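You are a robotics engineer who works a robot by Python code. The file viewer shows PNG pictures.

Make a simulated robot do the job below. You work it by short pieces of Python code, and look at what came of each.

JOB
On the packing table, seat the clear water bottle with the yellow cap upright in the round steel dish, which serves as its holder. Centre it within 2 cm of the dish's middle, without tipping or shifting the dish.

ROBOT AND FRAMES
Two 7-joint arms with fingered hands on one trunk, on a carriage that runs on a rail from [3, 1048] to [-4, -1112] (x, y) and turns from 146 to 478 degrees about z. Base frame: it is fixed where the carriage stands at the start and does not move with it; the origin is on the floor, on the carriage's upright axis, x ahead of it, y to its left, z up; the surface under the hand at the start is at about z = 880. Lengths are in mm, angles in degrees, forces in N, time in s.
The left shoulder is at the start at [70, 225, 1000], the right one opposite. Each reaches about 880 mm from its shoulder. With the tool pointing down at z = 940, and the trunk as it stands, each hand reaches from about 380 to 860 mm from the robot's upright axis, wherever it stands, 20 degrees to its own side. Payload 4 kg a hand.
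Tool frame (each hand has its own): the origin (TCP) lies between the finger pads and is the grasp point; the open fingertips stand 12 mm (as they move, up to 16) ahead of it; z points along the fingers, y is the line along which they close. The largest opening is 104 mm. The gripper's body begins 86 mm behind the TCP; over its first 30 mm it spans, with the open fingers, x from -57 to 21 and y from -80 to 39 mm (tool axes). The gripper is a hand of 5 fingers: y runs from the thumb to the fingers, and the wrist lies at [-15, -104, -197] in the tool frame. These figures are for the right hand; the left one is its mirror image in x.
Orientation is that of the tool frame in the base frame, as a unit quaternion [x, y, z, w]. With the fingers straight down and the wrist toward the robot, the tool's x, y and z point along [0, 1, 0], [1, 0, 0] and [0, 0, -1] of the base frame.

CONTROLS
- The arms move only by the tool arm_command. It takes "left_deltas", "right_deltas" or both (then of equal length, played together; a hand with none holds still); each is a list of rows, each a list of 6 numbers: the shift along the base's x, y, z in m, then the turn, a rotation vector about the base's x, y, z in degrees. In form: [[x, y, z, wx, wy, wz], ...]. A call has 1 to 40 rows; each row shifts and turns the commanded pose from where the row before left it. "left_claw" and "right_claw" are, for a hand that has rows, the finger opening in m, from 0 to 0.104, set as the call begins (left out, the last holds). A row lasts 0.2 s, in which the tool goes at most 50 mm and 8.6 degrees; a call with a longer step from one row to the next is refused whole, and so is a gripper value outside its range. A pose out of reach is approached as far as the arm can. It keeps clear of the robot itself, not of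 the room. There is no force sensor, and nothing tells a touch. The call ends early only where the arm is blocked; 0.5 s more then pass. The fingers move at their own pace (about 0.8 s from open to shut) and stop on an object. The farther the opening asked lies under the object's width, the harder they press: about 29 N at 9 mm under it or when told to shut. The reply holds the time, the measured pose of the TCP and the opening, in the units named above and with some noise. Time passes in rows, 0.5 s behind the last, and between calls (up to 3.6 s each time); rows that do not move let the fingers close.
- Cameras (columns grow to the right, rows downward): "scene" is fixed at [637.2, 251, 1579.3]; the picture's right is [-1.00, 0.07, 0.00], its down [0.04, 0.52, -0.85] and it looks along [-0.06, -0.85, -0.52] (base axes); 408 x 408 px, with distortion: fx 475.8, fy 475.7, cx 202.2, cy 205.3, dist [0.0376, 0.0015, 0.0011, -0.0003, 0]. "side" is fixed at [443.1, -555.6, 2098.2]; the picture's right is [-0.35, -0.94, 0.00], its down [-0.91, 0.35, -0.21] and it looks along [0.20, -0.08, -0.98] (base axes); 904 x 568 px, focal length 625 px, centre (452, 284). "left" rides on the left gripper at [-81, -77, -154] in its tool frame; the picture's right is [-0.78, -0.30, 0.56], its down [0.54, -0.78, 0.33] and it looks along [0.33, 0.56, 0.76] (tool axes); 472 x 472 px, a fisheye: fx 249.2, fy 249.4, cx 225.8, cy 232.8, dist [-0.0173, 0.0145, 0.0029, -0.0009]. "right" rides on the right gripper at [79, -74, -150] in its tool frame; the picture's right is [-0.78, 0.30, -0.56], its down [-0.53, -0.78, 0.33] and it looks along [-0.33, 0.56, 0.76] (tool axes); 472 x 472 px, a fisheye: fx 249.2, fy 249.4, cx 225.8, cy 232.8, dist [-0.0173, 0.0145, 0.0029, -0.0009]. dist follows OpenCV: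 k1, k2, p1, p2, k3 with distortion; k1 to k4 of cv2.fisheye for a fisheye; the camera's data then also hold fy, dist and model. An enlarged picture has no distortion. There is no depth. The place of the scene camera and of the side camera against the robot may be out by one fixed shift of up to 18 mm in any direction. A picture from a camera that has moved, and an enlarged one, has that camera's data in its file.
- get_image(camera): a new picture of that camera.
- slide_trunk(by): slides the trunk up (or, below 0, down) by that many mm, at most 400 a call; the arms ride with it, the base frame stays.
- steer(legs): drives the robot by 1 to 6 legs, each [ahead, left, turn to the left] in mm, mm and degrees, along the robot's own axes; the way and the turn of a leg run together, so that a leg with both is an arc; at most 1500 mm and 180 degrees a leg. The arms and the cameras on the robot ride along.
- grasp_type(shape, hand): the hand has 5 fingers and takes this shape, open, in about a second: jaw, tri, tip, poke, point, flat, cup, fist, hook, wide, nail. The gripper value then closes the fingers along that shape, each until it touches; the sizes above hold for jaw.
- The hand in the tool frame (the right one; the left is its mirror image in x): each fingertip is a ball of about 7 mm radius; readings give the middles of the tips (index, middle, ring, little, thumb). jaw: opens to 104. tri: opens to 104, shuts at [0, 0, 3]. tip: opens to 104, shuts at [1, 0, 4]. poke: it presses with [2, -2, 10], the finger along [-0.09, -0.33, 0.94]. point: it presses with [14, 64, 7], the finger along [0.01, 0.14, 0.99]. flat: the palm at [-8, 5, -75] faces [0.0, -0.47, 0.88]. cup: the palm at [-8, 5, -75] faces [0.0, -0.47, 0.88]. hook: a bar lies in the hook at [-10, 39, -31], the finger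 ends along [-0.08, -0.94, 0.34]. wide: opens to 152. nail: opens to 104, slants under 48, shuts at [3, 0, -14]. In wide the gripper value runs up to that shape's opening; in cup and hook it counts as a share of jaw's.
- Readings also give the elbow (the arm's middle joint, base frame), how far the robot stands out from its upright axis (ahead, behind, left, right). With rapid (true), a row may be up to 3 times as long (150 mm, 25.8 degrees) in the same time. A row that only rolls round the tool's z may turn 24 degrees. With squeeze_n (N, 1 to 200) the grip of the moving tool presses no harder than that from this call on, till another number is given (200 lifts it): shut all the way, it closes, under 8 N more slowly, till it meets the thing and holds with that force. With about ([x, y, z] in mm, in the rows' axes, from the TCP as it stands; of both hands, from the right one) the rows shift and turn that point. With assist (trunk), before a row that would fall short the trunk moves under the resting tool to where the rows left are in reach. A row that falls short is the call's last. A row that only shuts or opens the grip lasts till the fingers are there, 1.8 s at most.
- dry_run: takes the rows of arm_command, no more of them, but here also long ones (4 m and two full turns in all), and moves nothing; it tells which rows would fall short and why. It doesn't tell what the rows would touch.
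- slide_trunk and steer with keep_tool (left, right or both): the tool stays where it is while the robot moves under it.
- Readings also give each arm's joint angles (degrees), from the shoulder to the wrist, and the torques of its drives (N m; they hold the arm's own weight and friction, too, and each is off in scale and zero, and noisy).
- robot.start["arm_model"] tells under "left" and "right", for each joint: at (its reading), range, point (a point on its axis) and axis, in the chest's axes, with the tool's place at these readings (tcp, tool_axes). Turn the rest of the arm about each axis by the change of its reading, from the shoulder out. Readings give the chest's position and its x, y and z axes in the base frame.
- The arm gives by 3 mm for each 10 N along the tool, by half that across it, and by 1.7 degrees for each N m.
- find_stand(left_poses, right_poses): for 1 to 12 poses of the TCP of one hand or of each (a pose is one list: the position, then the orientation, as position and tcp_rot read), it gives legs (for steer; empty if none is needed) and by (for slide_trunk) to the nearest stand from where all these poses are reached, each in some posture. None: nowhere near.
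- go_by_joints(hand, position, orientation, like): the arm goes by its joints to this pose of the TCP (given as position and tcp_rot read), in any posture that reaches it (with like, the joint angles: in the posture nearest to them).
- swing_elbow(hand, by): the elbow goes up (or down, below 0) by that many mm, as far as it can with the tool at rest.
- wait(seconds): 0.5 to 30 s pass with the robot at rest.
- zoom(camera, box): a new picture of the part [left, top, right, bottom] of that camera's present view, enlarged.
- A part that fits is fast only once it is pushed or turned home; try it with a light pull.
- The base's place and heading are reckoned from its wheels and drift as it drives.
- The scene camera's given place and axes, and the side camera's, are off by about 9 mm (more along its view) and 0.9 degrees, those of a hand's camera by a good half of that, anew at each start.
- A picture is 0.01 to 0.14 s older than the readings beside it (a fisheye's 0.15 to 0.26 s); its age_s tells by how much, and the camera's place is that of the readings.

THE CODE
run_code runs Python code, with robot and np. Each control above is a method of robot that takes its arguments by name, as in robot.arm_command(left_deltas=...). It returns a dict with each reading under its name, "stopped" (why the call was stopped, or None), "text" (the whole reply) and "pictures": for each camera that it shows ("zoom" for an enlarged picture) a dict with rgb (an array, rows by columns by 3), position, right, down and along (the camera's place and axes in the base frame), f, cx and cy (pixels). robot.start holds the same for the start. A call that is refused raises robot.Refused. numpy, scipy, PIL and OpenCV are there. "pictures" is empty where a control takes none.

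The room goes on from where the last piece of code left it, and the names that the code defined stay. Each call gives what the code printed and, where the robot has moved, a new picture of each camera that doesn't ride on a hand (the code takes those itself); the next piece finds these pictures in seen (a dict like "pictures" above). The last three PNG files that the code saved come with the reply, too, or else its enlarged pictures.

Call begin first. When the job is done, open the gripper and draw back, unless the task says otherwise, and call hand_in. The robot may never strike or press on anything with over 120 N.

Request:
begin()

```text
The code runs in /workdir/runs/start0.
t: 0.0
left_position: [630.8, -62.7, 1172.3]
left_tcp_rot: [0.706, 0.708, 0.001, 0.001]
left_grip_width: 103.6
left_shape: jaw
left_fingertips: [[-6.2, 58.2, 2.8], [10.9, 58.5, 3.8], [28.5, 60.3, -0.5], [43.4, 57.0, -19.2], [-0.1, -58.8, 2.0]]
left_joint angles: [115.6, -17.1, -34.1, 30.4, 31.3, -105.3, 33.0]
left_joint torques: [15.15, 2.59, 2.63, 1.94, -0.35, 0.65, 0.06]
left_elbow: [352.0, 113.5, 1153.8]
right_position: [329.2, -437.0, 1192.3]
right_tcp_rot: [0.707, 0.707, 0.0, -0.001]
right_grip_width: 103.7
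right_shape: jaw
right_fingertips: [[5.6, 57.9, 2.8], [-10.9, 59.1, 4.4], [-28.2, 59.1, 0.4], [-43.0, 57.2, -19.5], [0.5, -58.8, 2.5]]
right_joint angles: [15.8, 111.8, 41.2, 94.7, 112.5, -105.6, 19.3]
right_joint torques: [2.43, 8.28, 5.41, -2.92, -0.22, 0.62, -0.15]
right_elbow: [47.3, -536.2, 1137.7]
trunk travel left (down, up): [-495.0, 445.0]
robot x, y, heading: [1.2, -0.2, 0.2]
stands out: [707.0, 228.0, 1268.0, 1333.0]
chest position: [-0.3, -1.1, 999.5]
chest axes: [[1.0, 0.0, 0.0], [0.0, 1.0, 0.0], [0.0, 0.0, 1.0]]
at 0 s; pictures: scene, side
```

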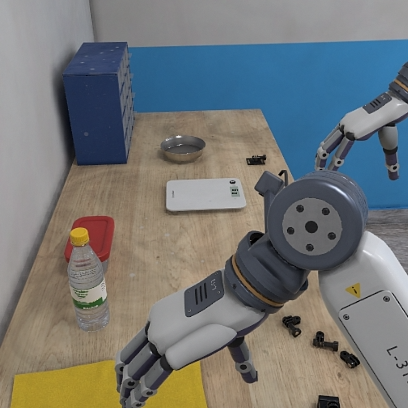

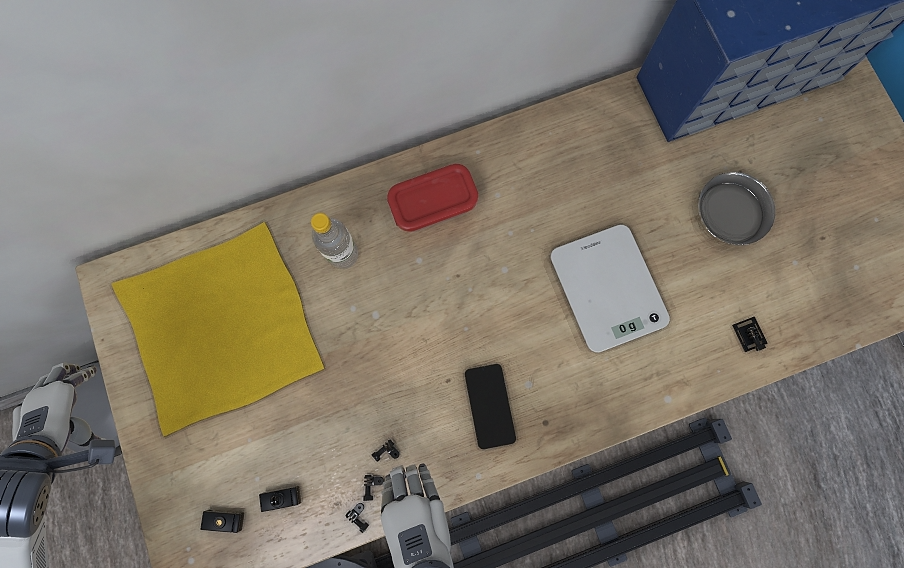

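```python
import numpy as np, cv2
from PIL import Image
print(robot.start.keys())
print(robot.start['arm_model'])
for k,v in robot.start['pictures'].items():
    print(k,{a:b for a,b in v.items() if a!='rgb'})
z1=robot.zoom(camera='side',box=[280,190,400,290])
z2=robot.zoom(camera='side',box=[680,155,795,260])
z3=robot.zoom(camera='scene',box=[30,210,160,340])
z4=robot.zoom(camera='scene',box=[145,115,220,180])
for i,z in enumerate([z1,z2,z3,z4]):
    p=z['pictures']['zoom']
    print({a:b for a,b in p.items() if a!='rgb'},p['rgb'].shape)
print(z1['text'])
```

```text
dict_keys(['stopped', 'text', 't', 'left_position', 'left_tcp_rot', 'left_grip_width', 'left_shape', 'left_fingertips', 'left_joint angles', 'left_joint torques', 'left_elbow', 'right_position', 'right_tcp_rot', 'right_grip_width', 'right_shape', 'right_fingertips', 'right_joint angles', 'right_joint torques', 'right_elbow', 'trunk travel left (down, up)', 'robot x, y, heading', 'stands out', 'chest position', 'chest axes', 'pictures', 'arm_model'])
{'left': {'at': [115.6, -17.14, -34.08, 30.36, 31.27, -105.32, 33.0], 'range': [[-66.0, 170.0], [-23.0, 147.0], [-147.0, 147.0], [2.0, 144.0], [-164.0, 164.0], [-115.0, 115.0], [-172.0, 172.0]], 'point': [[70.0, 155.0, 0.0], [70.0, 225.0, 0.0], [157.9, 194.9, 42.1], [352.9, 114.1, 153.9], [420.2, 66.6, 217.9], [526.3, -47.6, 369.7], [559.4, -47.6, 325.8]], 'axis': [[0.0, -1.0, 0.0], [-0.4321, 0.0, 0.9018], [-0.8618, 0.2947, -0.4129], [0.022, -0.7915, -0.6108], [-0.4875, 0.5249, -0.6977], [-0.4342, -0.839, -0.3279], [-0.6017, -0.0007, 0.7987]], 'slides': [False, False, False, False, False, False, False], 'tcp': [630.7, -62.5, 172.4], 'tool_axes': [[-0.0009, 1.0, 0.0002], [1.0, 0.0009, -0.0001], [-0.0001, 0.0002, -1.0]]}, 'right': {'at': [15.82, 111.77, 41.21, 94.68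, 112.52, -105.62, 19.35], 'range': [[-66.0, 170.0], [-23.0, 147.0], [-147.0, 147.0], [2.0, 144.0], [-164.0, 164.0], [-115.0, 115.0], [-172.0, 172.0]], 'point': [[70.0, -155.0, 0.0], [70.0, -225.0, 0.0], [59.7, -319.7, 36.4], [46.8, -535.9, 137.2], [103.3, -521.3, 223.6], [226.0, -451.9, 389.4], [259.1, -451.9, 345.5]], 'axis': [[0.0, -1.0, 0.0], [-0.9621, 0.0, -0.2726], [-0.1011, -0.9287, 0.3568], [-0.8243, 0.279, 0.4927], [0.5635, 0.3192, 0.762], [0.2646, -0.9435, 0.1995], [0.6019, 0.0, -0.7985]], 'slides': [False, False, False, False, False, False, False], 'tcp': [330.4, -436.9, 192.2], 'tool_axes': [[-0.0001, 1.0, -0.0001], [1.0, 0.0001, 0.0001], [0.0001, -0.0001, -1.0]]}}
scene {'position': array([ 637.2,  251. , 1579.3]), 'right': array([-0.9977,  0.0683,  0.    ]), 'down': array([ 0.0357,  0.522 , -0.8522]), 'along': array([-0.0582, -0.8502, -0.5232]), 'f': 475.8, 'cx': 202.2, 'cy': 205.3, 'fy': 475.7, 'dist': array([ 0.0376,  0.0015,  0.0011, -0.0003,  0.    ]), 'model': 'radial', 'age_s': 0.035}
right {'position': array([ 255.3, -357.1, 1341. ]), 'right': array([ 0.2953, -0.7751,  0.5585]), 'down': array([-0.7766, -0.5353, -0.3323]), 'along': array([ 0.5566, -0.3355, -0.76  ]), 'f': 249.2, 'cx': 225.8, 'cy': 232.8, 'fy': 249.4, 'dist': array([-0.0173,  0.0145,  0.0029, -0.0009]), 'model': 'fisheye', 'age_s': 0.209}
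left {'position': array([ 553.1, -143.9, 1324.7]), 'right': array([-0.2958, -0.7756, -0.5575]), 'down': array([-0.7773,  0.5347, -0.3316]), 'along': array([ 0.5554,  0.3353, -0.7611]), 'f': 249.2, 'cx': 225.8, 'cy': 232.8, 'fy': 249.4, 'dist': array([-0.0173,  0.0145,  0.0029, -0.0009]), 'model': 'fisheye', 'age_s': 0.195}
side {'position': array([ 443.1, -555.6, 2098.2]), 'right': array([-0.3534, -0.9355,  0.    ]), 'down': array([-0.9138,  0.3452, -0.2141]), 'along': array([ 0.2003, -0.0757, -0.9768]), 'f': 625.4, 'cx': 452.0, 'cy': 284.0, 'age_s': 0.03}
{'position': array([ 443.1, -555.6, 2098.2]), 'right': array([-0.3534, -0.9355,  0.    ]), 'down': array([-0.9138,  0.3452, -0.2141]), 'along': array([ 0.2003, -0.0757, -0.9768]), 'f': 3552.2, 'cx': 1088.2, 'cy': 533.9, 'age_s': 0.03} (568, 904, 3)
{'position': array([ 443.1, -555.6, 2098.2]), 'right': array([-0.3534, -0.9355,  0.    ]), 'down': array([-0.9138,  0.3452, -0.2141]), 'along': array([ 0.2003, -0.0757, -0.9768]), 'f': 3383.0, 'cx': -1092.4, 'cy': 697.8, 'age_s': 0.03} (568, 904, 3)
{'position': array([ 637.2,  251. , 1579.3]), 'right': array([-0.9977,  0.0683,  0.    ]), 'down': array([ 0.0357,  0.522 , -0.8522]), 'along': array([-0.0582, -0.8502, -0.5232]), 'f': 1498.7, 'cx': 539.8, 'cy': -14.6, 'age_s': 0.035} (408, 408, 3)
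{'position': array([ 637.2,  251. , 1579.3]), 'right': array([-0.9977,  0.0683,  0.    ]), 'down': array([ 0.0357,  0.522 , -0.8522]), 'along': array([-0.0582, -0.8502, -0.5232]), 'f': 2589.6, 'cx': 310.9, 'cy': 518.4, 'age_s': 0.035} (408, 408, 3)
5.68 times; it has an f, cx and cy of its own
at 0 s; pictures: 003_zoom.png, 004_zoom.png, 005_zoom.png
```

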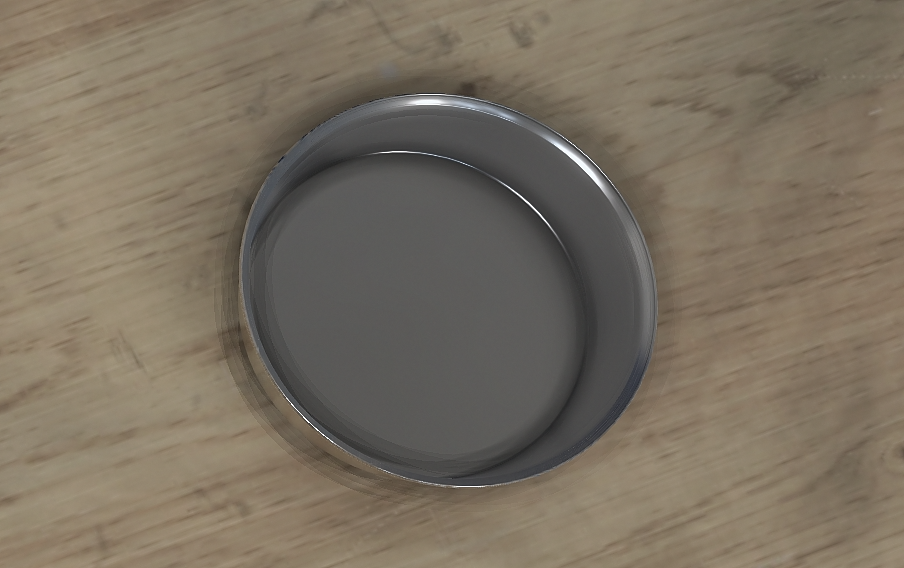

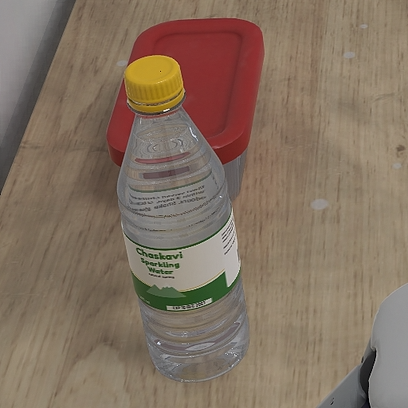

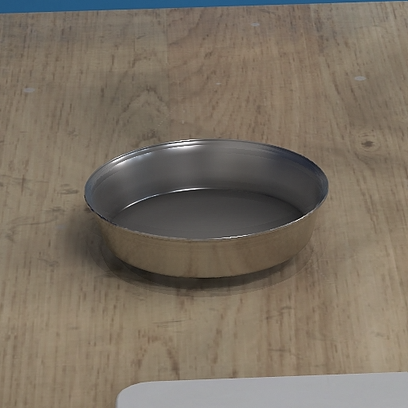

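```python
Image.fromarray(z1['pictures']['zoom']['rgb']).save('a.png')
L=robot.get_image(camera='left')['pictures']['left']
R=robot.get_image(camera='right')['pictures']['right']
Image.fromarray(L['rgb']).resize((944,944),Image.LANCZOS).save('b.png')
Image.fromarray(R['rgb']).resize((944,944),Image.LANCZOS).save('c.png')
def ray(p,u,v):
    fx=p['f'];fy=p.get('fy',fx)
    K=np.array([[fx,0,p['cx']],[0,fy,p['cy']],[0,0,1.]])
    if p.get('model')=='fisheye':
        x,y=cv2.fisheye.undistortPoints(np.array([[[u,v]]],float),K,np.array(p['dist'],float))[0,0]
    elif p.get('model')=='radial':
        x,y=cv2.undistortPoints(np.array([[[u,v]]],float),K,np.array(p['dist'],float))[0,0]
    else:
        x=(u-p['cx'])/fx;y=(v-p['cy'])/fy
    d=x*np.array(p['right'])+y*np.array(p['down'])+np.array(p['along'])
    return np.array(p['position'],float),d/np.linalg.norm(d)
def onz(p,u,v,z):
    o,d=ray(p,u,v);return o+d*(z-o[2])/d[2]
def tri(*rs):
    A=np.zeros((3,3));b=np.zeros(3)
    for o,d in rs:
        M=np.eye(3)-np.outer(d,d);A+=M;b+=M@o
    X=np.linalg.solve(A,b)
    return X,[np.linalg.norm(np.cross(X-o,d)) for o,d in rs]
def proj(p,X):
    X=np.atleast_2d(np.array(X,float))-p['position']
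    c=np.stack([X@p['right'],X@p['down'],X@p['along']],1)
    fx=p['f'];fy=p.get('fy',fx)
    K=np.array([[fx,0,p['cx']],[0,fy,p['cy']],[0,0,1.]])
    if p.get('model')=='fisheye':
        r=np.hypot(c[:,0],c[:,1]);th=np.arctan2(r,c[:,2]);k=p['dist']
        td=th*(1+k[0]*th**2+k[1]*th**4+k[2]*th**6+k[3]*th**8)
        return np.stack([fx*td*c[:,0]/r+p['cx'],fy*td*c[:,1]/r+p['cy']],1)
    d=np.array(p['dist'],float) if p.get('model')=='radial' else np.zeros(5)
    return cv2.projectPoints(c,np.zeros(3),np.zeros(3),K,d)[0][:,0]
np.set_printoptions(precision=1,suppress=True)
S0=robot.start['pictures']
Z=[z['pictures']['zoom'] for z in (z1,z2,z3,z4)]
print('cap',tri(ray(S0['side'],320,221),ray(Z[2],153,70)))
print('dish rim',tri(ray(Z[1],448,290),ray(Z[3],206,189)))
print('bottle base',onz(S0['side'],343,252,880),onz(Z[2],198,345,880))
```

```text
cap (array([ 818. , -464.4, 1095.4]), [np.float64(9.669751691917734), np.float64(9.66975169191774)])
dish rim (array([  614.9, -1227.3,   916.2]), [np.float64(14.025482346233911), np.float64(14.025482346234067)])
bottle base [ 832.4 -467.7  880. ] [ 808.2 -460.6  880. ]
at 0 s; pictures: a.png, b.png, c.png
```

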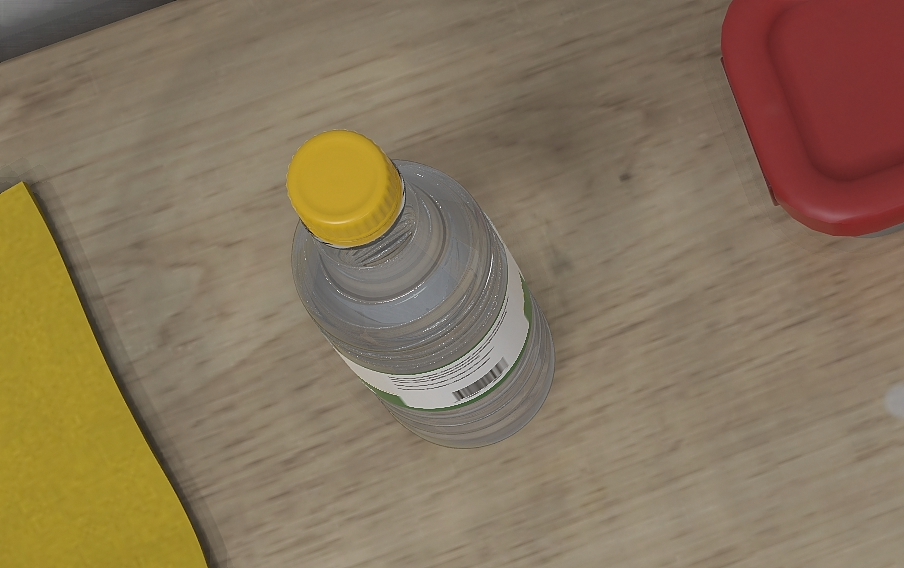

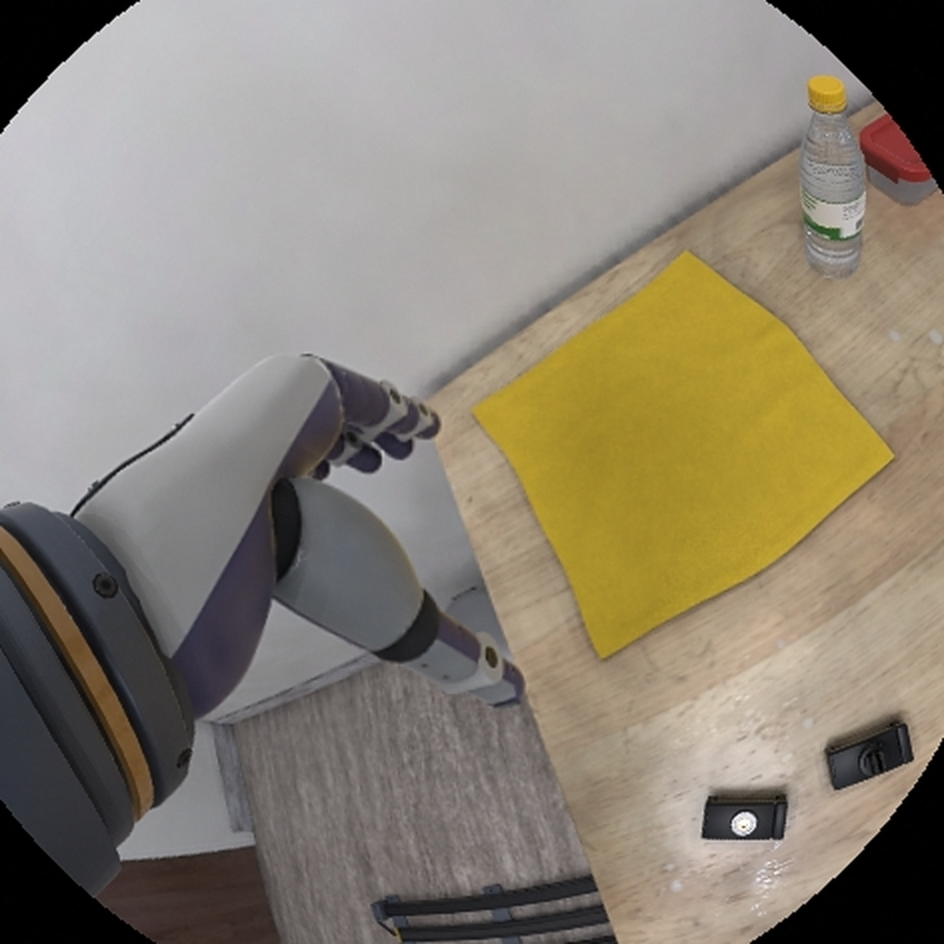

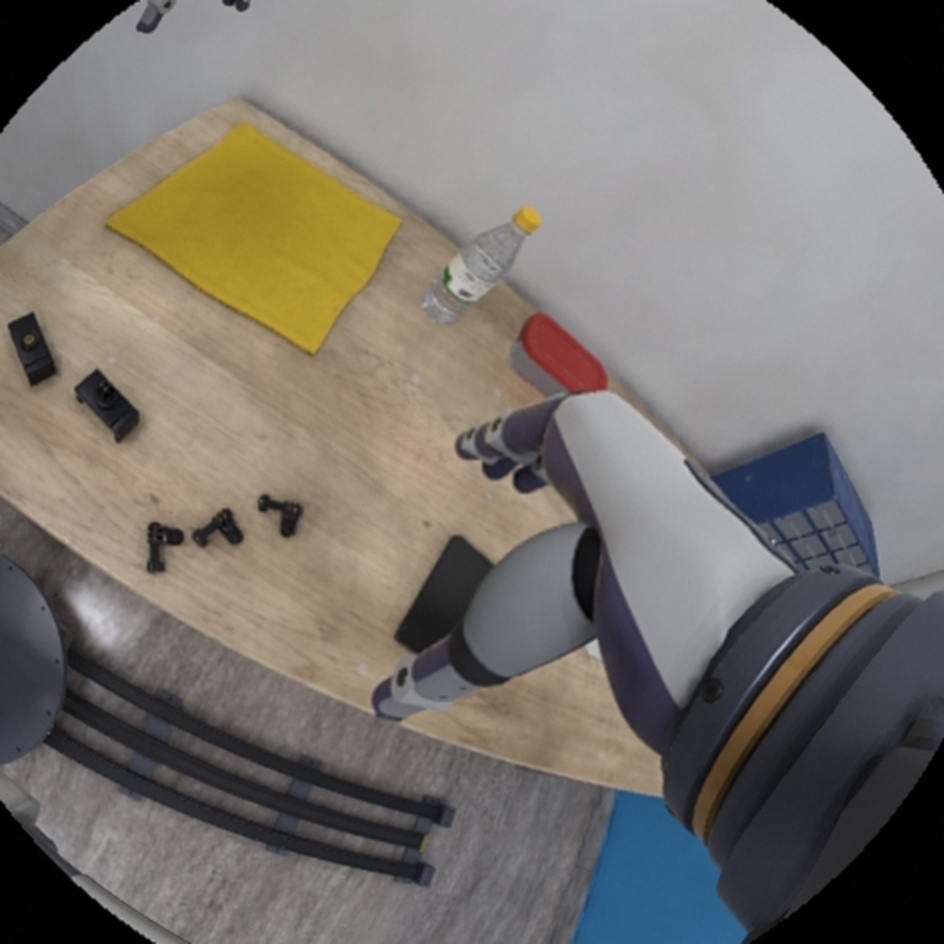

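```python
print('cap top', tri(ray(Z[0],341,180),ray(Z[2],153,69),ray(L,826/2,84/2),ray(R,531/2,214/2)))
print('cap top LR', tri(ray(L,826/2,84/2),ray(R,531/2,214/2)))
sd=S0['side'];sc=S0['scene']
for n,(u,v) in dict(tl=(76,265),near1=(300,566),near2=(900,334),far2=(640,68),cab1=(668,141),cab2=(866,57),cloth1=(265,222),cloth2=(325,369),cloth3=(164,436),cloth4=(112,282),scale1=(552,248),scale2=(628,224),scale3=(670,322),scale4=(593,353),phone=(490,405)).items():
    print(n,onz(sd,u,v,880))
print('cloth corners')
print(tri(ray(L,688/2,250/2),ray(R,401/2,223/2)), tri(ray(L,894/2,456/2),ray(R,314/2,353/2)), tri(ray(L,602/2,659/2),ray(R,106/2,223/2)),tri(ray(L,472/2,410/2),ray(R,244/2,123/2)))
print('cab top',tri(ray(sd,728,62),ray(sc,118,72)))
print('red',tri(ray(sd,433,196),ray(sc,91,236)))
for (u,v) in [(389,190),(402,231),(478,205),(465,164)]: print(onz(sd,u,v,940))
from scipy.spatial.transform import Rotation as Rot
def side_R(yaw,pitch=0):
    # tool z horizontal at heading yaw, tool x up; pitch>0 tips fingers down
    a=np.radians(yaw);b=np.radians(pitch)
    z=np.array([np.cos(a)*np.cos(b),np.sin(a)*np.cos(b),-np.sin(b)]);y=np.array([np.sin(a),-np.cos(a),0]);x=np.cross(y,z)
    return Rot.from_matrix(np.stack([x,y,z],1))
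for yaw in (0,20,40,60):
    q=side_R(yaw).as_quat()
    r=robot.find_stand(right_poses=[[820,-465,995,*q],[820,-465,1120,*q]])
    print(yaw,r['text'])
```

```text
cap top (array([ 820. , -457.6, 1089.1]), [np.float64(10.941506840106998), np.float64(13.376901444673772), np.float64(6.866992486394396), np.float64(8.669184217640197)])
cap top LR (array([ 823.8, -452.1, 1084.7]), [np.float64(2.499323268428013), np.float64(2.499323268427985)])
tl [996.2  42.3 880. ]
near1 [ 300.3 -206.8  880. ]
near2 [  288.8 -1435.9   880. ]
far2 [  995.9 -1198.    880. ]
cab1 [  820.2 -1182.8   880. ]
cab2 [  846.9 -1667.    880. ]
cloth1 [ 948.6 -339.1  880. ]
cloth2 [ 622.2 -360.4  880. ]
cloth3 [610.  -35.8 880. ]
cloth4 [936.5 -16.7 880. ]
scale1 [ 691.2 -865.2  880. ]
scale2 [  683.3 -1029.6   880. ]
scale3 [  469.7 -1024.3   880. ]
scale4 [ 467.2 -858.2  880. ]
phone [ 445.5 -634.3  880. ]
cloth corners
(array([ 954.8, -331. ,  861. ]), [np.float64(1.2293899412848988), np.float64(1.229389941284902)]) (array([ 620.7, -347.4,  868.7]), [np.float64(1.7535898581203693), np.float64(1.753589858120424)]) (array([611.1, -17.2, 858.5]), [np.float64(5.496871053789384), np.float64(5.496871053789304)]) (array([962.8,  11.1, 842. ]), [np.float64(3.1994400704192225), np.float64(3.199440070419141)])
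cab top (array([  802.6, -1173.3,  1182. ]), [np.float64(14.350471840645021), np.float64(14.35047184064496)])
red (array([ 844.4, -671.7,  943.2]), [np.float64(12.265114589502138), np.float64(12.265114589501932)])
[ 900.7 -596.5  940. ]
[ 812.8 -592.   940. ]
[ 810.2 -748.5  940. ]
[ 899.  -755.4  940. ]
0 legs: [[0.0, 0.0, 15.0]]
by: 0.0
20 legs: [[0.0, 0.0, 15.0]]
by: 0.0
40 legs: [[-0.5, -150.0, 0.0], [0.0, 0.0, 15.0]]
by: 0.0
60 legs: [[-0.7, -228.2, 0.0], [0.0, 0.0, 15.0]]
by: 0.0
at 0 s; pictures: scene, side
```

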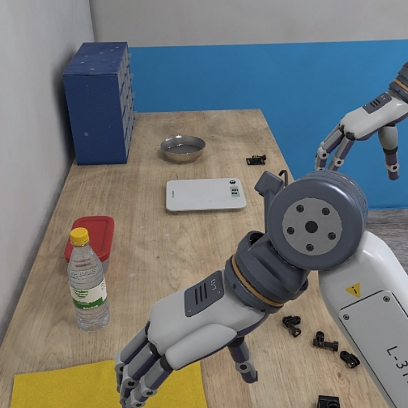

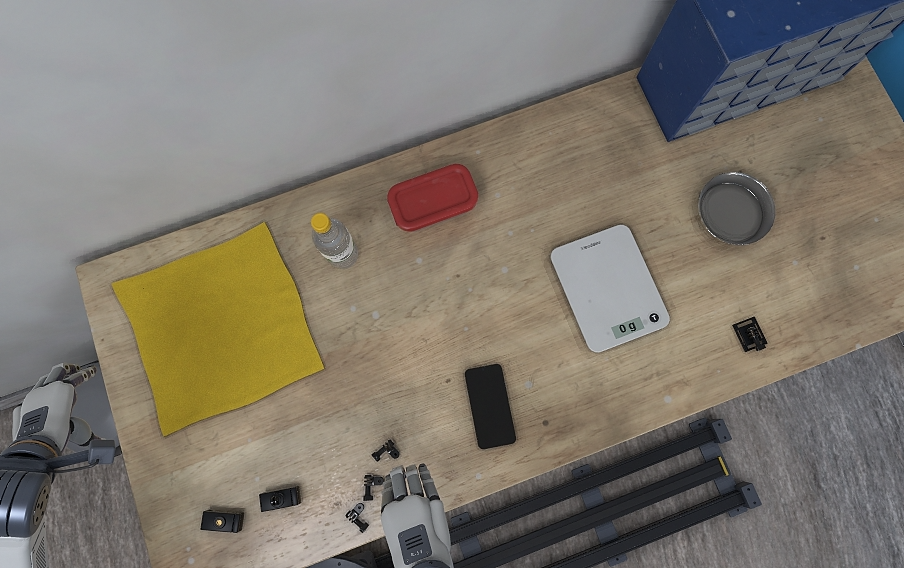

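```python
AM=robot.start['arm_model']
def fk(hand,q):
    m=AM[hand];T=np.eye(4);pts=[]
    for i in range(7):
        a=np.array(m['axis'][i]);a=a/np.linalg.norm(a);p=np.array(m['point'][i])
        pts.append(T[:3,:3]@p+T[:3,3])
        Rm=Rot.from_rotvec(a*np.radians(q[i]-m['at'][i])).as_matrix()
        Ti=np.eye(4);Ti[:3,:3]=Rm;Ti[:3,3]=p-Rm@p
        T=T@Ti
    return T[:3,:3]@np.array(m['tcp'])+T[:3,3], T[:3,:3]@np.array(m['tool_axes']).T, np.array(pts)
from scipy.optimize import least_squares
def ik(hand,pos,Rt,q0,w=0.01):
    rg=np.array(AM[hand]['range']);mid=rg.mean(1);half=(rg[:,1]-rg[:,0])/2
    def f(q):
        p,Rm,_=fk(hand,q)
        return np.r_[p-pos,np.degrees(Rot.from_matrix(Rm@Rt.as_matrix().T).as_rotvec())*3,w*(q-q0)]
    s=least_squares(f,np.clip(q0,rg[:,0]+1,rg[:,1]-1),bounds=(rg[:,0],rg[:,1]))
    return s.x,np.linalg.norm(s.fun[:6])
def show(r,h=('right',)):
    print('t',r['t'],'stopped',r['stopped'],'base',r['robot x, y, heading'],'chest',r['chest position'])
    for k in h:
        Rm=Rot.from_quat(r[k+'_tcp_rot']).as_matrix()
        print(k,r[k+'_position'],'w',r[k+'_grip_width'],'x',np.round(Rm[:,0],3).tolist(),'z',np.round(Rm[:,2],3).tolist(),'\n  q',r[k+'_joint angles'],'elbow',r[k+'_elbow'],'\n  tq',r[k+'_joint torques'])
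r=robot.steer(legs=[[0,-350,0]]);show(r,('left','right'))
r=robot.slide_trunk(by=200);show(r,('left','right'))
ch=np.array(r['chest position'])
rng=np.random.default_rng(0)
rg=np.array(AM['right']['range'])
for name,P in (('pre',[650,-555,1130]),('grasp',[822,-457,995])):
  for k in range(8):
    q0=np.array(r['right_joint angles']) if k==0 else rng.uniform(rg[:,0],rg[:,1])
    q,e=ik('right',np.array(P)-ch,side_R(30),q0)
    if e<1: print(name,k,q,fk('right',q)[2][3]+ch)
```

```text
t 2.7 stopped None base [-2.3, -352.7, 0.5] chest [-0.7, -354.1, 999.5]
left [630.8, -410.9, 1170.6] w 103.6 x [-0.01, 1.0, 0.0] z [0.0, 0.0, -1.0] 
  q [115.6, -17.1, -34.1, 30.4, 31.3, -105.3, 33.0] elbow [348.3, -236.0, 1154.7] 
  tq [15.33, 2.18, 2.57, 2.05, -0.41, 0.63, 0.04]
right [332.4, -787.2, 1191.2] w 103.7 x [-0.01, 1.0, -0.001] z [0.001, -0.001, -1.0] 
  q [15.8, 111.8, 41.2, 94.7, 112.5, -105.6, 19.3] elbow [51.1, -889.3, 1135.2] 
  tq [2.36, 8.02, 5.6, -3.57, -0.17, 0.56, -0.17]
t 5.8 stopped None base [-2.3, -353.0, 0.5] chest [-1.0, -354.0, 1198.9]
left [630.9, -409.7, 1371.8] w 103.6 x [-0.01, 1.0, 0.0] z [0.0, 0.0, -1.0] 
  q [115.9, -17.3, -33.9, 29.6, 31.1, -105.0, 32.7] elbow [348.4, -234.5, 1353.8] 
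  tq [15.48, 2.09, 2.48, 2.36, -0.33, 0.59, 0.07]
right [332.2, -787.4, 1391.7] w 103.7 x [-0.01, 1.0, -0.001] z [0.001, -0.001, -1.0] 
  q [15.8, 111.9, 41.3, 94.5, 112.6, -105.7, 19.3] elbow [50.1, -889.7, 1336.0] 
  tq [1.82, 8.73, 6.13, -3.51, -0.15, 0.56, -0.21]
pre 0 [ 21.9 -23.   12.7 119.4  -3.8 -46.5  66.7] [ 204.3 -450.2  914.1]
pre 1 [ 58.6  52.4 -68.2 119.4 164.   69.5  -6. ] [ 262.5 -837.2 1089.7]
grasp 0 [ 39.4   0.5 -23.7  62.7 -57.8 -29.3 160.9] [ 299.2 -574.1  947.9]
grasp 2 [  65.3   19.   -85.5   62.7  -29.9  -53.4 -162.6] [ 367.5 -670.9 1063. ]
grasp 3 [ 38.2 -23.   17.9  62.7 126.3   6.8 -65.5] [ 279.2 -451.8  963. ]
grasp 5 [ 44.7   8.8 -41.   62.7 -50.6 -37.8 172. ] [ 317.5 -618.3  969.3]
at 6 s; pictures: scene, side
```

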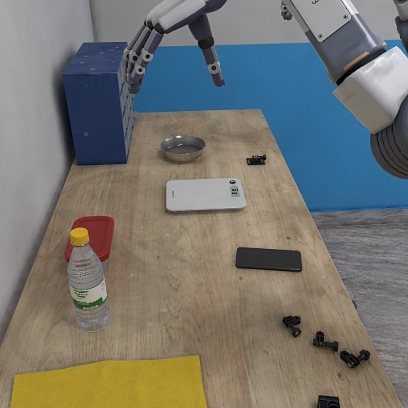

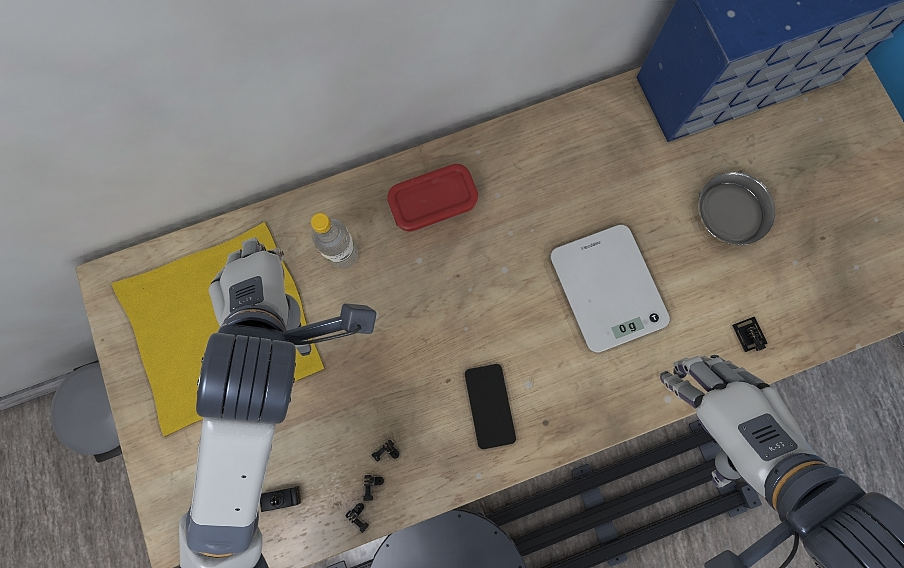

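```python
def ik_q3(hand,pos,Rt,q0,q3):
    def f(q):
        p,Rm,_=fk(hand,q)
        return np.r_[p-pos,np.degrees(Rot.from_matrix(Rm@Rt.as_matrix().T).as_rotvec())*3,q[2]-q3]
    s=least_squares(f,q0);return s.x,np.linalg.norm(s.fun)
for dz in (0,100):
 for yaw in (15,30,45):
  for name,P in (('pre',np.array([822,-457,1000])-130*side_R(yaw).as_matrix()[:,2]),('grasp',[822,-457,995]),('lift',[780,-457,1130])):
    for q3 in (-30,-60):
        q,e=ik_q3('right',np.array(P)-ch-[0,0,dz],side_R(yaw),np.array([55,19,q3,70,140,50,0.]),q3)
        print(dz,yaw,name,q,round(e,1),fk('right',q)[2][3]+ch+[0,0,dz])
```

```text
0 15 pre [ 22.8   5.3 -30.   93.3 120.4  56.8 -24.3] 0.0 [ 216.6 -600.4  892.7]
0 15 pre [ 40.8  23.  -60.   93.2 137.3  77.5  -6.5] 0.0 [ 285.7 -695.8  963.5]
0 15 grasp [ 43.8  -3.9 -30.   55.2 112.9  49.   -7.7] 0.0 [ 315.9 -546.1  966.5]
0 15 grasp [ 54.2   6.6 -60.   55.2 136.   62.    3. ] 0.0 [ 350.5 -600.7 1008.3]
0 15 lift [ 45.2  -0.8 -30.   80.6 131.6  61.7 -34.4] 0.0 [ 322.5 -564.4  971.9]
0 15 lift [ 61.   15.  -60.   80.6 151.4  76.4 -14.8] 0.0 [ 365.  -650.1 1046. ]
0 30 pre [ 23.9  19.9 -30.   96.  139.1  41.5 -25.4] 0.0 [ 216.  -685.4  910.7]
0 30 pre [ 41.6  35.7 -60.   96.  143.2  56.5  -1.2] 0.0 [ 266.5 -763.4  991.5]
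0 30 grasp [ 41.1   3.8 -30.   62.7 124.7  32.5 -14.9] 0.0 [ 305.5 -591.6  954.1]
0 30 grasp [ 52.7  15.3 -60.   62.7 138.1  45.5   3.1] 0.0 [ 339.5 -651.7 1005.1]
0 30 lift [ 44.    8.1 -30.   86.6 150.3  49.6 -41.7] 0.0 [ 316.2 -617.2  967.7]
0 30 lift [ 60.3  23.9 -60.   86.6 159.2  59.9 -15.6] 0.0 [ 350.  -701.2 1050.1]
0 45 pre [ 28.1  30.1 -30.   89.4 158.1  20.4 -30.7] 0.0 [ 225.2 -741.1  943.3]
0 45 pre [ 44.5  43.3 -60.   89.4 141.   30.9   9. ] 0.0 [ 257.7 -799.8 1020.9]
0 45 grasp [ 42.   10.1 -30.   62.5 143.7  14.6 -27.7] 0.0 [ 306.9 -628.8  960.2]
0 45 grasp [ 53.3  21.1 -60.   62.5 135.4  25.8   8.9] 0.0 [ 334.3 -685.  1013.5]
0 45 lift [ 45.   16.3 -30.   86.6 173.7  36.1 -53.1] 0.0 [ 313.9 -664.5  978.2]
0 45 lift [ 60.9  31.  -60.   86.6 167.8  39.8 -17.7] 0.0 [ 336.4 -739.  1061.3]
100 15 pre [ 18.9   3.7 -30.   79.1 105.6  50.7  -5. ] 0.0 [ 195.5 -590.7  982.9]
100 15 pre [ 33.9  18.5 -60.   79.1 126.2  70.7   6. ] 0.0 [ 260.2 -670.4 1032.3]
100 15 grasp [ 45.7  -8.1 -30.   31.2  92.5  46.6  19.7] 0.0 [ 320.9 -520.9 1077.1]
100 15 grasp [ 51.5  -2.4 -60.   31.2 120.8  54.9  22.9] 0.0 [ 340.4 -547.5 1095.5]
100 15 lift [ 37.8  -1.5 -30.   73.2 120.   54.3 -20.8] 0.0 [ 290.7 -560.3 1041. ]
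100 15 lift [ 51.9  12.7 -60.   73.2 140.6  70.5  -5.4] 0.0 [ 339.1 -636.6 1099.5]
100 30 pre [ 19.4  16.  -30.   82.  115.7  33.   -3.1] 0.0 [ 194.9 -663.4  993.9]
100 30 pre [ 34.4  29.9 -60.   82.  126.7  50.9  12.9] 0.0 [ 248.7 -733.7 1054.3]
100 30 grasp [ 40.8  -0.2 -30.   42.9  91.1  28.9  20.4] 0.0 [ 304.1 -567.7 1052.7]
100 30 grasp [ 48.6   7.6 -60.   42.9 116.3  40.3  25.3] 0.0 [ 330.1 -606.8 1081.9]
100 30 lift [ 36.    6.9 -30.   79.3 135.9  39.8 -28.3] 0.0 [ 282.3 -610.  1035.2]
100 30 lift [ 50.9  21.4 -60.   79.3 145.3  53.7  -5.4] 0.0 [ 325.8 -686.9 1102.9]
100 45 pre [ 24.1  24.5 -30.   75.  106.8  11.9  15.6] 0.0 [ 213.  -710.7 1019.7]
100 45 pre [ 37.8  36.3 -60.   75.  112.8  28.7  32.9] 0.0 [ 251.  -766.3 1080.2]
100 45 grasp [ 41.6   5.3 -30.   42.6  60.8  13.1  53.4] 0.0 [ 307.2 -600.3 1056.4]
100 45 grasp [ 49.2  12.9 -60.   42.6  96.1  24.3  46.3] 0.0 [ 329.5 -637.8 1087.5]
100 45 lift [ 37.1  14.4 -30.   79.4 158.5  24.2 -41.7] 0.0 [ 282.8 -653.7 1044.5]
100 45 lift [ 51.6  28.  -60.   79.4 148.6  33.8  -3.6] 0.0 [ 316.8 -723.3 1115.1]
at 6 s; pictures: none, as the robot has not moved
```

```python
def rows_to(r,hand,pos,Rt=None,step=30,astep=6,ease=True):
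    p0=np.array(r[hand+'_position']);R0=Rot.from_quat(r[hand+'_tcp_rot'])
    d=np.array(pos,float)-p0
    w=np.zeros(3) if Rt is None else np.degrees((Rt*R0.inv()).as_rotvec())
    return mk(d,w,step,astep,ease)
def mk(d,w=(0,0,0),step=30,astep=6,ease=True):
    d=np.array(d,float);w=np.array(w,float)
    n=max(1,int(np.ceil(max(np.linalg.norm(d)/step,np.linalg.norm(w)/astep))))
    ws=np.ones(n)
    if ease and n>=2: ws=np.r_[0.33,0.67,np.ones(n-1),0.67,0.33]
    ws=ws/ws.sum()
    return [list(np.r_[d*k/1000,w*k]) for k in ws]
r=robot.slide_trunk(by=50)
rows=rows_to(r,'left',[480,-130,1400],step=40)
print(robot.dry_run(left_deltas=rows)['text'])
r=robot.arm_command(left_deltas=rows);show(r,('left','right'))
ch=np.array(r['chest position'])
YAW=25
P=np.array([620,-580,1170.])
q,e=ik_q3('right',P-ch,side_R(YAW),np.array([55,19,-65,70,140,50,0.]),-65);print(q,e,fk('right',q)[2][3]+ch)
q0=np.array(r['right_joint angles'])
for s in np.linspace(0,1,9):
    p,Rm,pts=fk('right',q0+(q-q0)*s);print(round(s,2),p+ch,pts[3]+ch,pts[5]+ch)
```

```text
every row is in reach
left fingertips at the last pose, as now bent (base frame): [[537.0, -133.0, 1398.0], [538.0, -116.0, 1397.0], [539.0, -99.0, 1401.0], [536.0, -84.0, 1420.0], [420.0, -128.0, 1399.0]]
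t 9.7 stopped None base [-2.3, -353.0, 0.5] chest [-1.2, -353.3, 1249.0]
left [478.0, -129.5, 1401.9] w 103.7 x [-0.01, 1.0, 0.0] z [0.0, 0.0, -1.0] 
  q [127.1, 47.0, -74.0, 97.4, 92.2, -105.9, 50.8] elbow [257.7, 109.5, 1402.0] 
  tq [10.18, -5.91, 6.97, -3.43, -0.5, 0.39, 0.0]
right [334.2, -787.3, 1443.4] w 103.7 x [-0.01, 1.0, -0.001] z [0.001, -0.001, -1.0] 
  q [15.9, 111.9, 41.0, 94.6, 112.7, -105.5, 19.3] elbow [53.4, -886.0, 1384.0] 
  tq [2.13, 8.48, 5.67, -3.46, -0.23, 0.57, -0.18]
[ 52.7  55.2 -65.  124.8 160.9  76.   -6.1] 2.0738163137641248e-13 [ 240.2 -847.1 1129. ]
0.0 [ 329.4 -789.9 1441.4] [  45.3 -888.9 1386.8] [ 225.1 -805.2 1638.7]
0.12 [ 401.1 -762.4 1409.9] [  51.8 -904.7 1345. ] [ 268.7 -840.8 1572.3]
0.25 [ 460.5 -726.  1393.9] [  64.9 -914.6 1303. ] [ 312.2 -856.6 1498.6]
0.38 [ 509.  -692.9 1389.2] [  84.1 -918.3 1262.5] [ 353.1 -849.7 1422.8]
0.5 [ 550.5 -670.1 1384. ] [ 108.9 -915.7 1225. ] [ 388.  -820.  1350.4]
0.62 [ 587.6 -655.1 1363.7] [ 138.1 -906.9 1191.9] [ 412.8 -770.6 1285.6]
0.75 [ 617.7 -638.6 1319.2] [ 170.7 -892.1 1164.3] [ 423.9 -707.2 1231.3]
0.88 [ 632.  -613.  1251.1] [ 205.2 -871.9 1143.2] [ 418.8 -637.2 1188.1]
1.0 [ 620. -580. 1170.] [ 240.2 -847.1 1129. ] [ 397.2 -568.7 1155. ]
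at 10 s; pictures: scene, side
```

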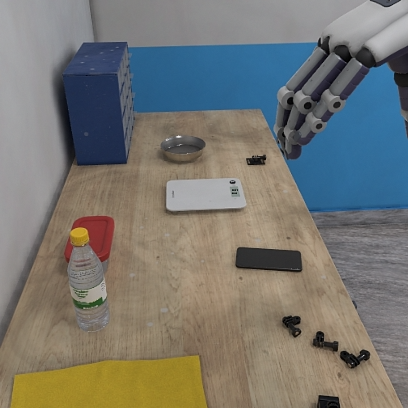

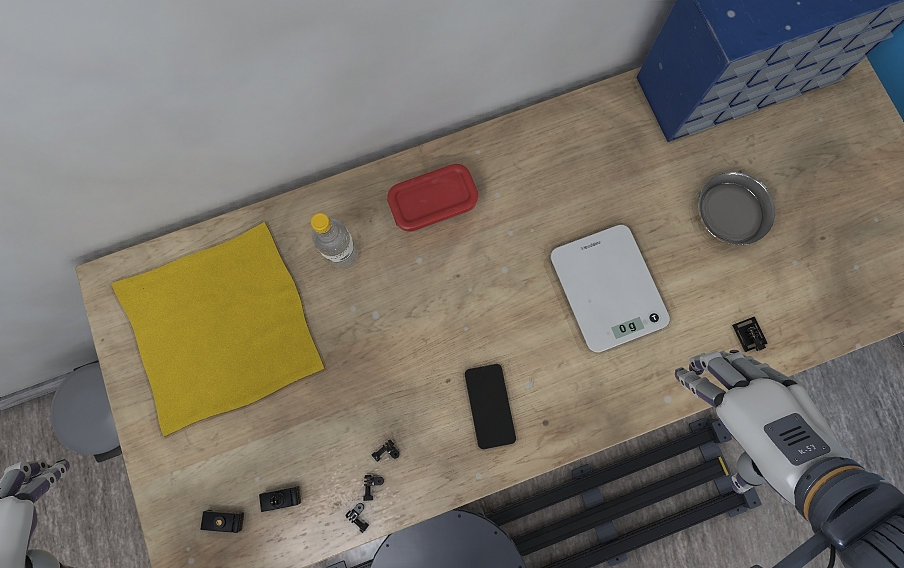

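```python
P=np.array([650,-560,1130.])
q,e=ik_q3('right',P-ch,side_R(YAW),np.array([55,19,-65,70,140,50,0.]),-65);print(q,e,fk('right',q)[2][3]+ch)
r=robot.go_by_joints(hand='right',position=P.tolist(),orientation=side_R(YAW).as_quat().tolist(),like=q.tolist());show(r)
def snap(cam,name,scale=2):
    p=robot.get_image(camera=cam)['pictures'][cam]
    im=Image.fromarray(p['rgb'])
    if name: im.resize((im.width*scale,im.height*scale),Image.LANCZOS).save(name)
    return p
R1=snap('right','a.png')
```

```text
[ 49.1  48.1 -65.  116.1 154.8  72.9  -4.9] 1.0820927312588688e-10 [ 256.1 -819.3 1097.8]
t 14.1 stopped None base [-2.3, -353.0, 0.5] chest [-1.1, -354.1, 1250.8]
right [649.5, -558.6, 1129.6] w 103.9 x [-0.001, -0.0, 1.0] z [0.908, 0.42, 0.001] 
  q [49.4, 49.0, -65.9, 116.4, 154.7, 73.7, -3.9] elbow [257.9, -818.4, 1103.5] 
  tq [12.2, 2.44, 8.98, 4.64, -1.24, 0.06, -0.36]
at 14 s; pictures: scene, side, a.png
```

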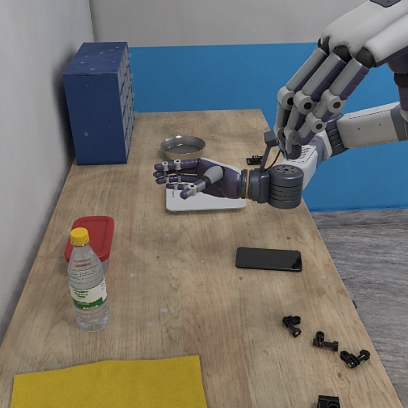

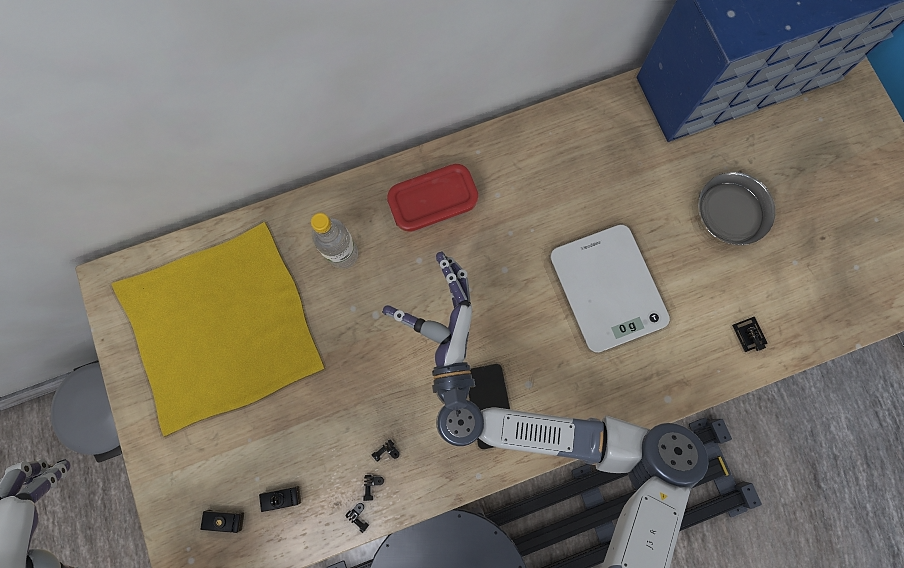

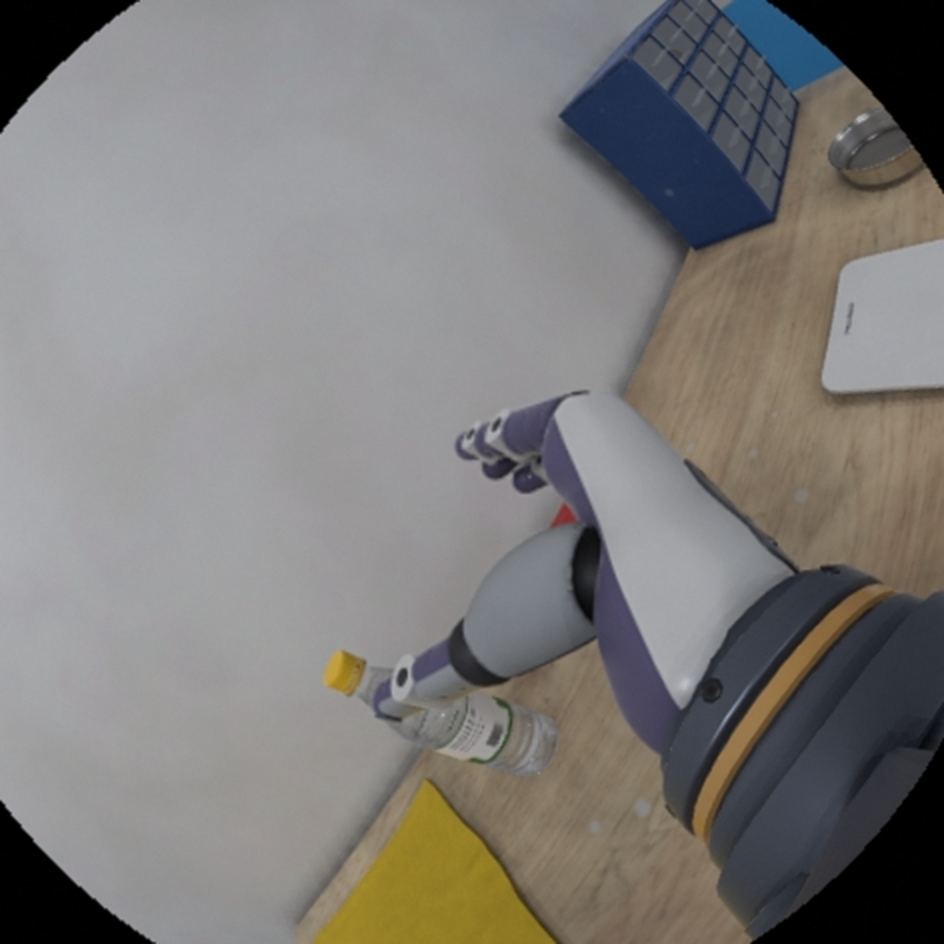

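```python
from PIL import ImageDraw
def tips(r,h='right'):
    return Rot.from_quat(r[h+'_tcp_rot']).apply(np.array(r[h+'_fingertips']))+np.array(r[h+'_position'])
def zm(cam,box,name=None,pts=None,scale=1):
    p=robot.zoom(camera=cam,box=[int(b) for b in box])['pictures']['zoom']
    if name:
        im=Image.fromarray(p['rgb']);im=im.resize((im.width*scale,im.height*scale),Image.LANCZOS);d=ImageDraw.Draw(im)
        if pts is not None:
            for u,v in (proj(p,pts)+0.5)*scale-0.5:
                d.line([u-5,v,u+5,v],fill=(255,0,0));d.line([u,v-5,u,v+5],fill=(255,0,0))
        im.save(name)
    return p
B=np.array([822,-457.])
ZT=side_R(YAW).as_matrix()[:,2];YT=side_R(YAW).as_matrix()[:,1]
P=np.r_[B,1020]-130*ZT
rows=rows_to(r,'right',P,side_R(YAW),step=25)
print(robot.dry_run(right_deltas=rows)['text'])
r=robot.arm_command(right_deltas=rows);show(r)
T=tips(r);print(T)
za=zm('side',[290,195,470,320],'a.png',T);print(proj(za,T))
zb=zm('scene',[55,190,205,340],'b.png',T,2);print(proj(zb,T)*2)
R2=snap('right','c.png');print(proj(R2,T)*2)
```

```text
every row is in reach
right fingertips at the last pose, as now bent (base frame): [[732.0, -564.0, 1026.0], [733.0, -565.0, 1009.0], [730.0, -567.0, 992.0], [712.0, -573.0, 977.0], [681.0, -459.0, 1020.0]]
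t 16.3 stopped None base [-2.3, -353.0, 0.5] chest [-1.2, -353.4, 1248.4]
right [705.8, -512.5, 1020.3] w 103.9 x [-0.001, -0.0, 1.0] z [0.908, 0.42, 0.001] 
  q [46.7, 34.3, -72.0, 92.7, 141.9, 67.6, 7.3] elbow [288.6, -754.8, 1053.5] 
  tq [13.35, 0.96, 8.4, 5.51, -1.29, 0.23, -0.34]
[[ 732.6 -563.9 1025.9]
 [ 734.6 -564.3 1009.4]
 [ 731.  -566.   992.1]
 [ 712.2 -572.6  977.3]
 [ 683.4 -458.1 1020.8]]
[[536.2 307.1]
 [539.  312.5]
 [549.5 329.9]
 [583.5 375.3]
 [321.3 520.8]]
[[399.1 215.3]
 [397.4 250.8]
 [410.8 284.8]
 [463.5 303.8]
 [525.2 396.1]]
[[476.4 436.4]
 [503.3 456.3]
 [536.9 473.9]
 [590.3 480.5]
 [392.3 710.8]]
at 16 s; pictures: scene, side, a.png, b.png, c.png
```

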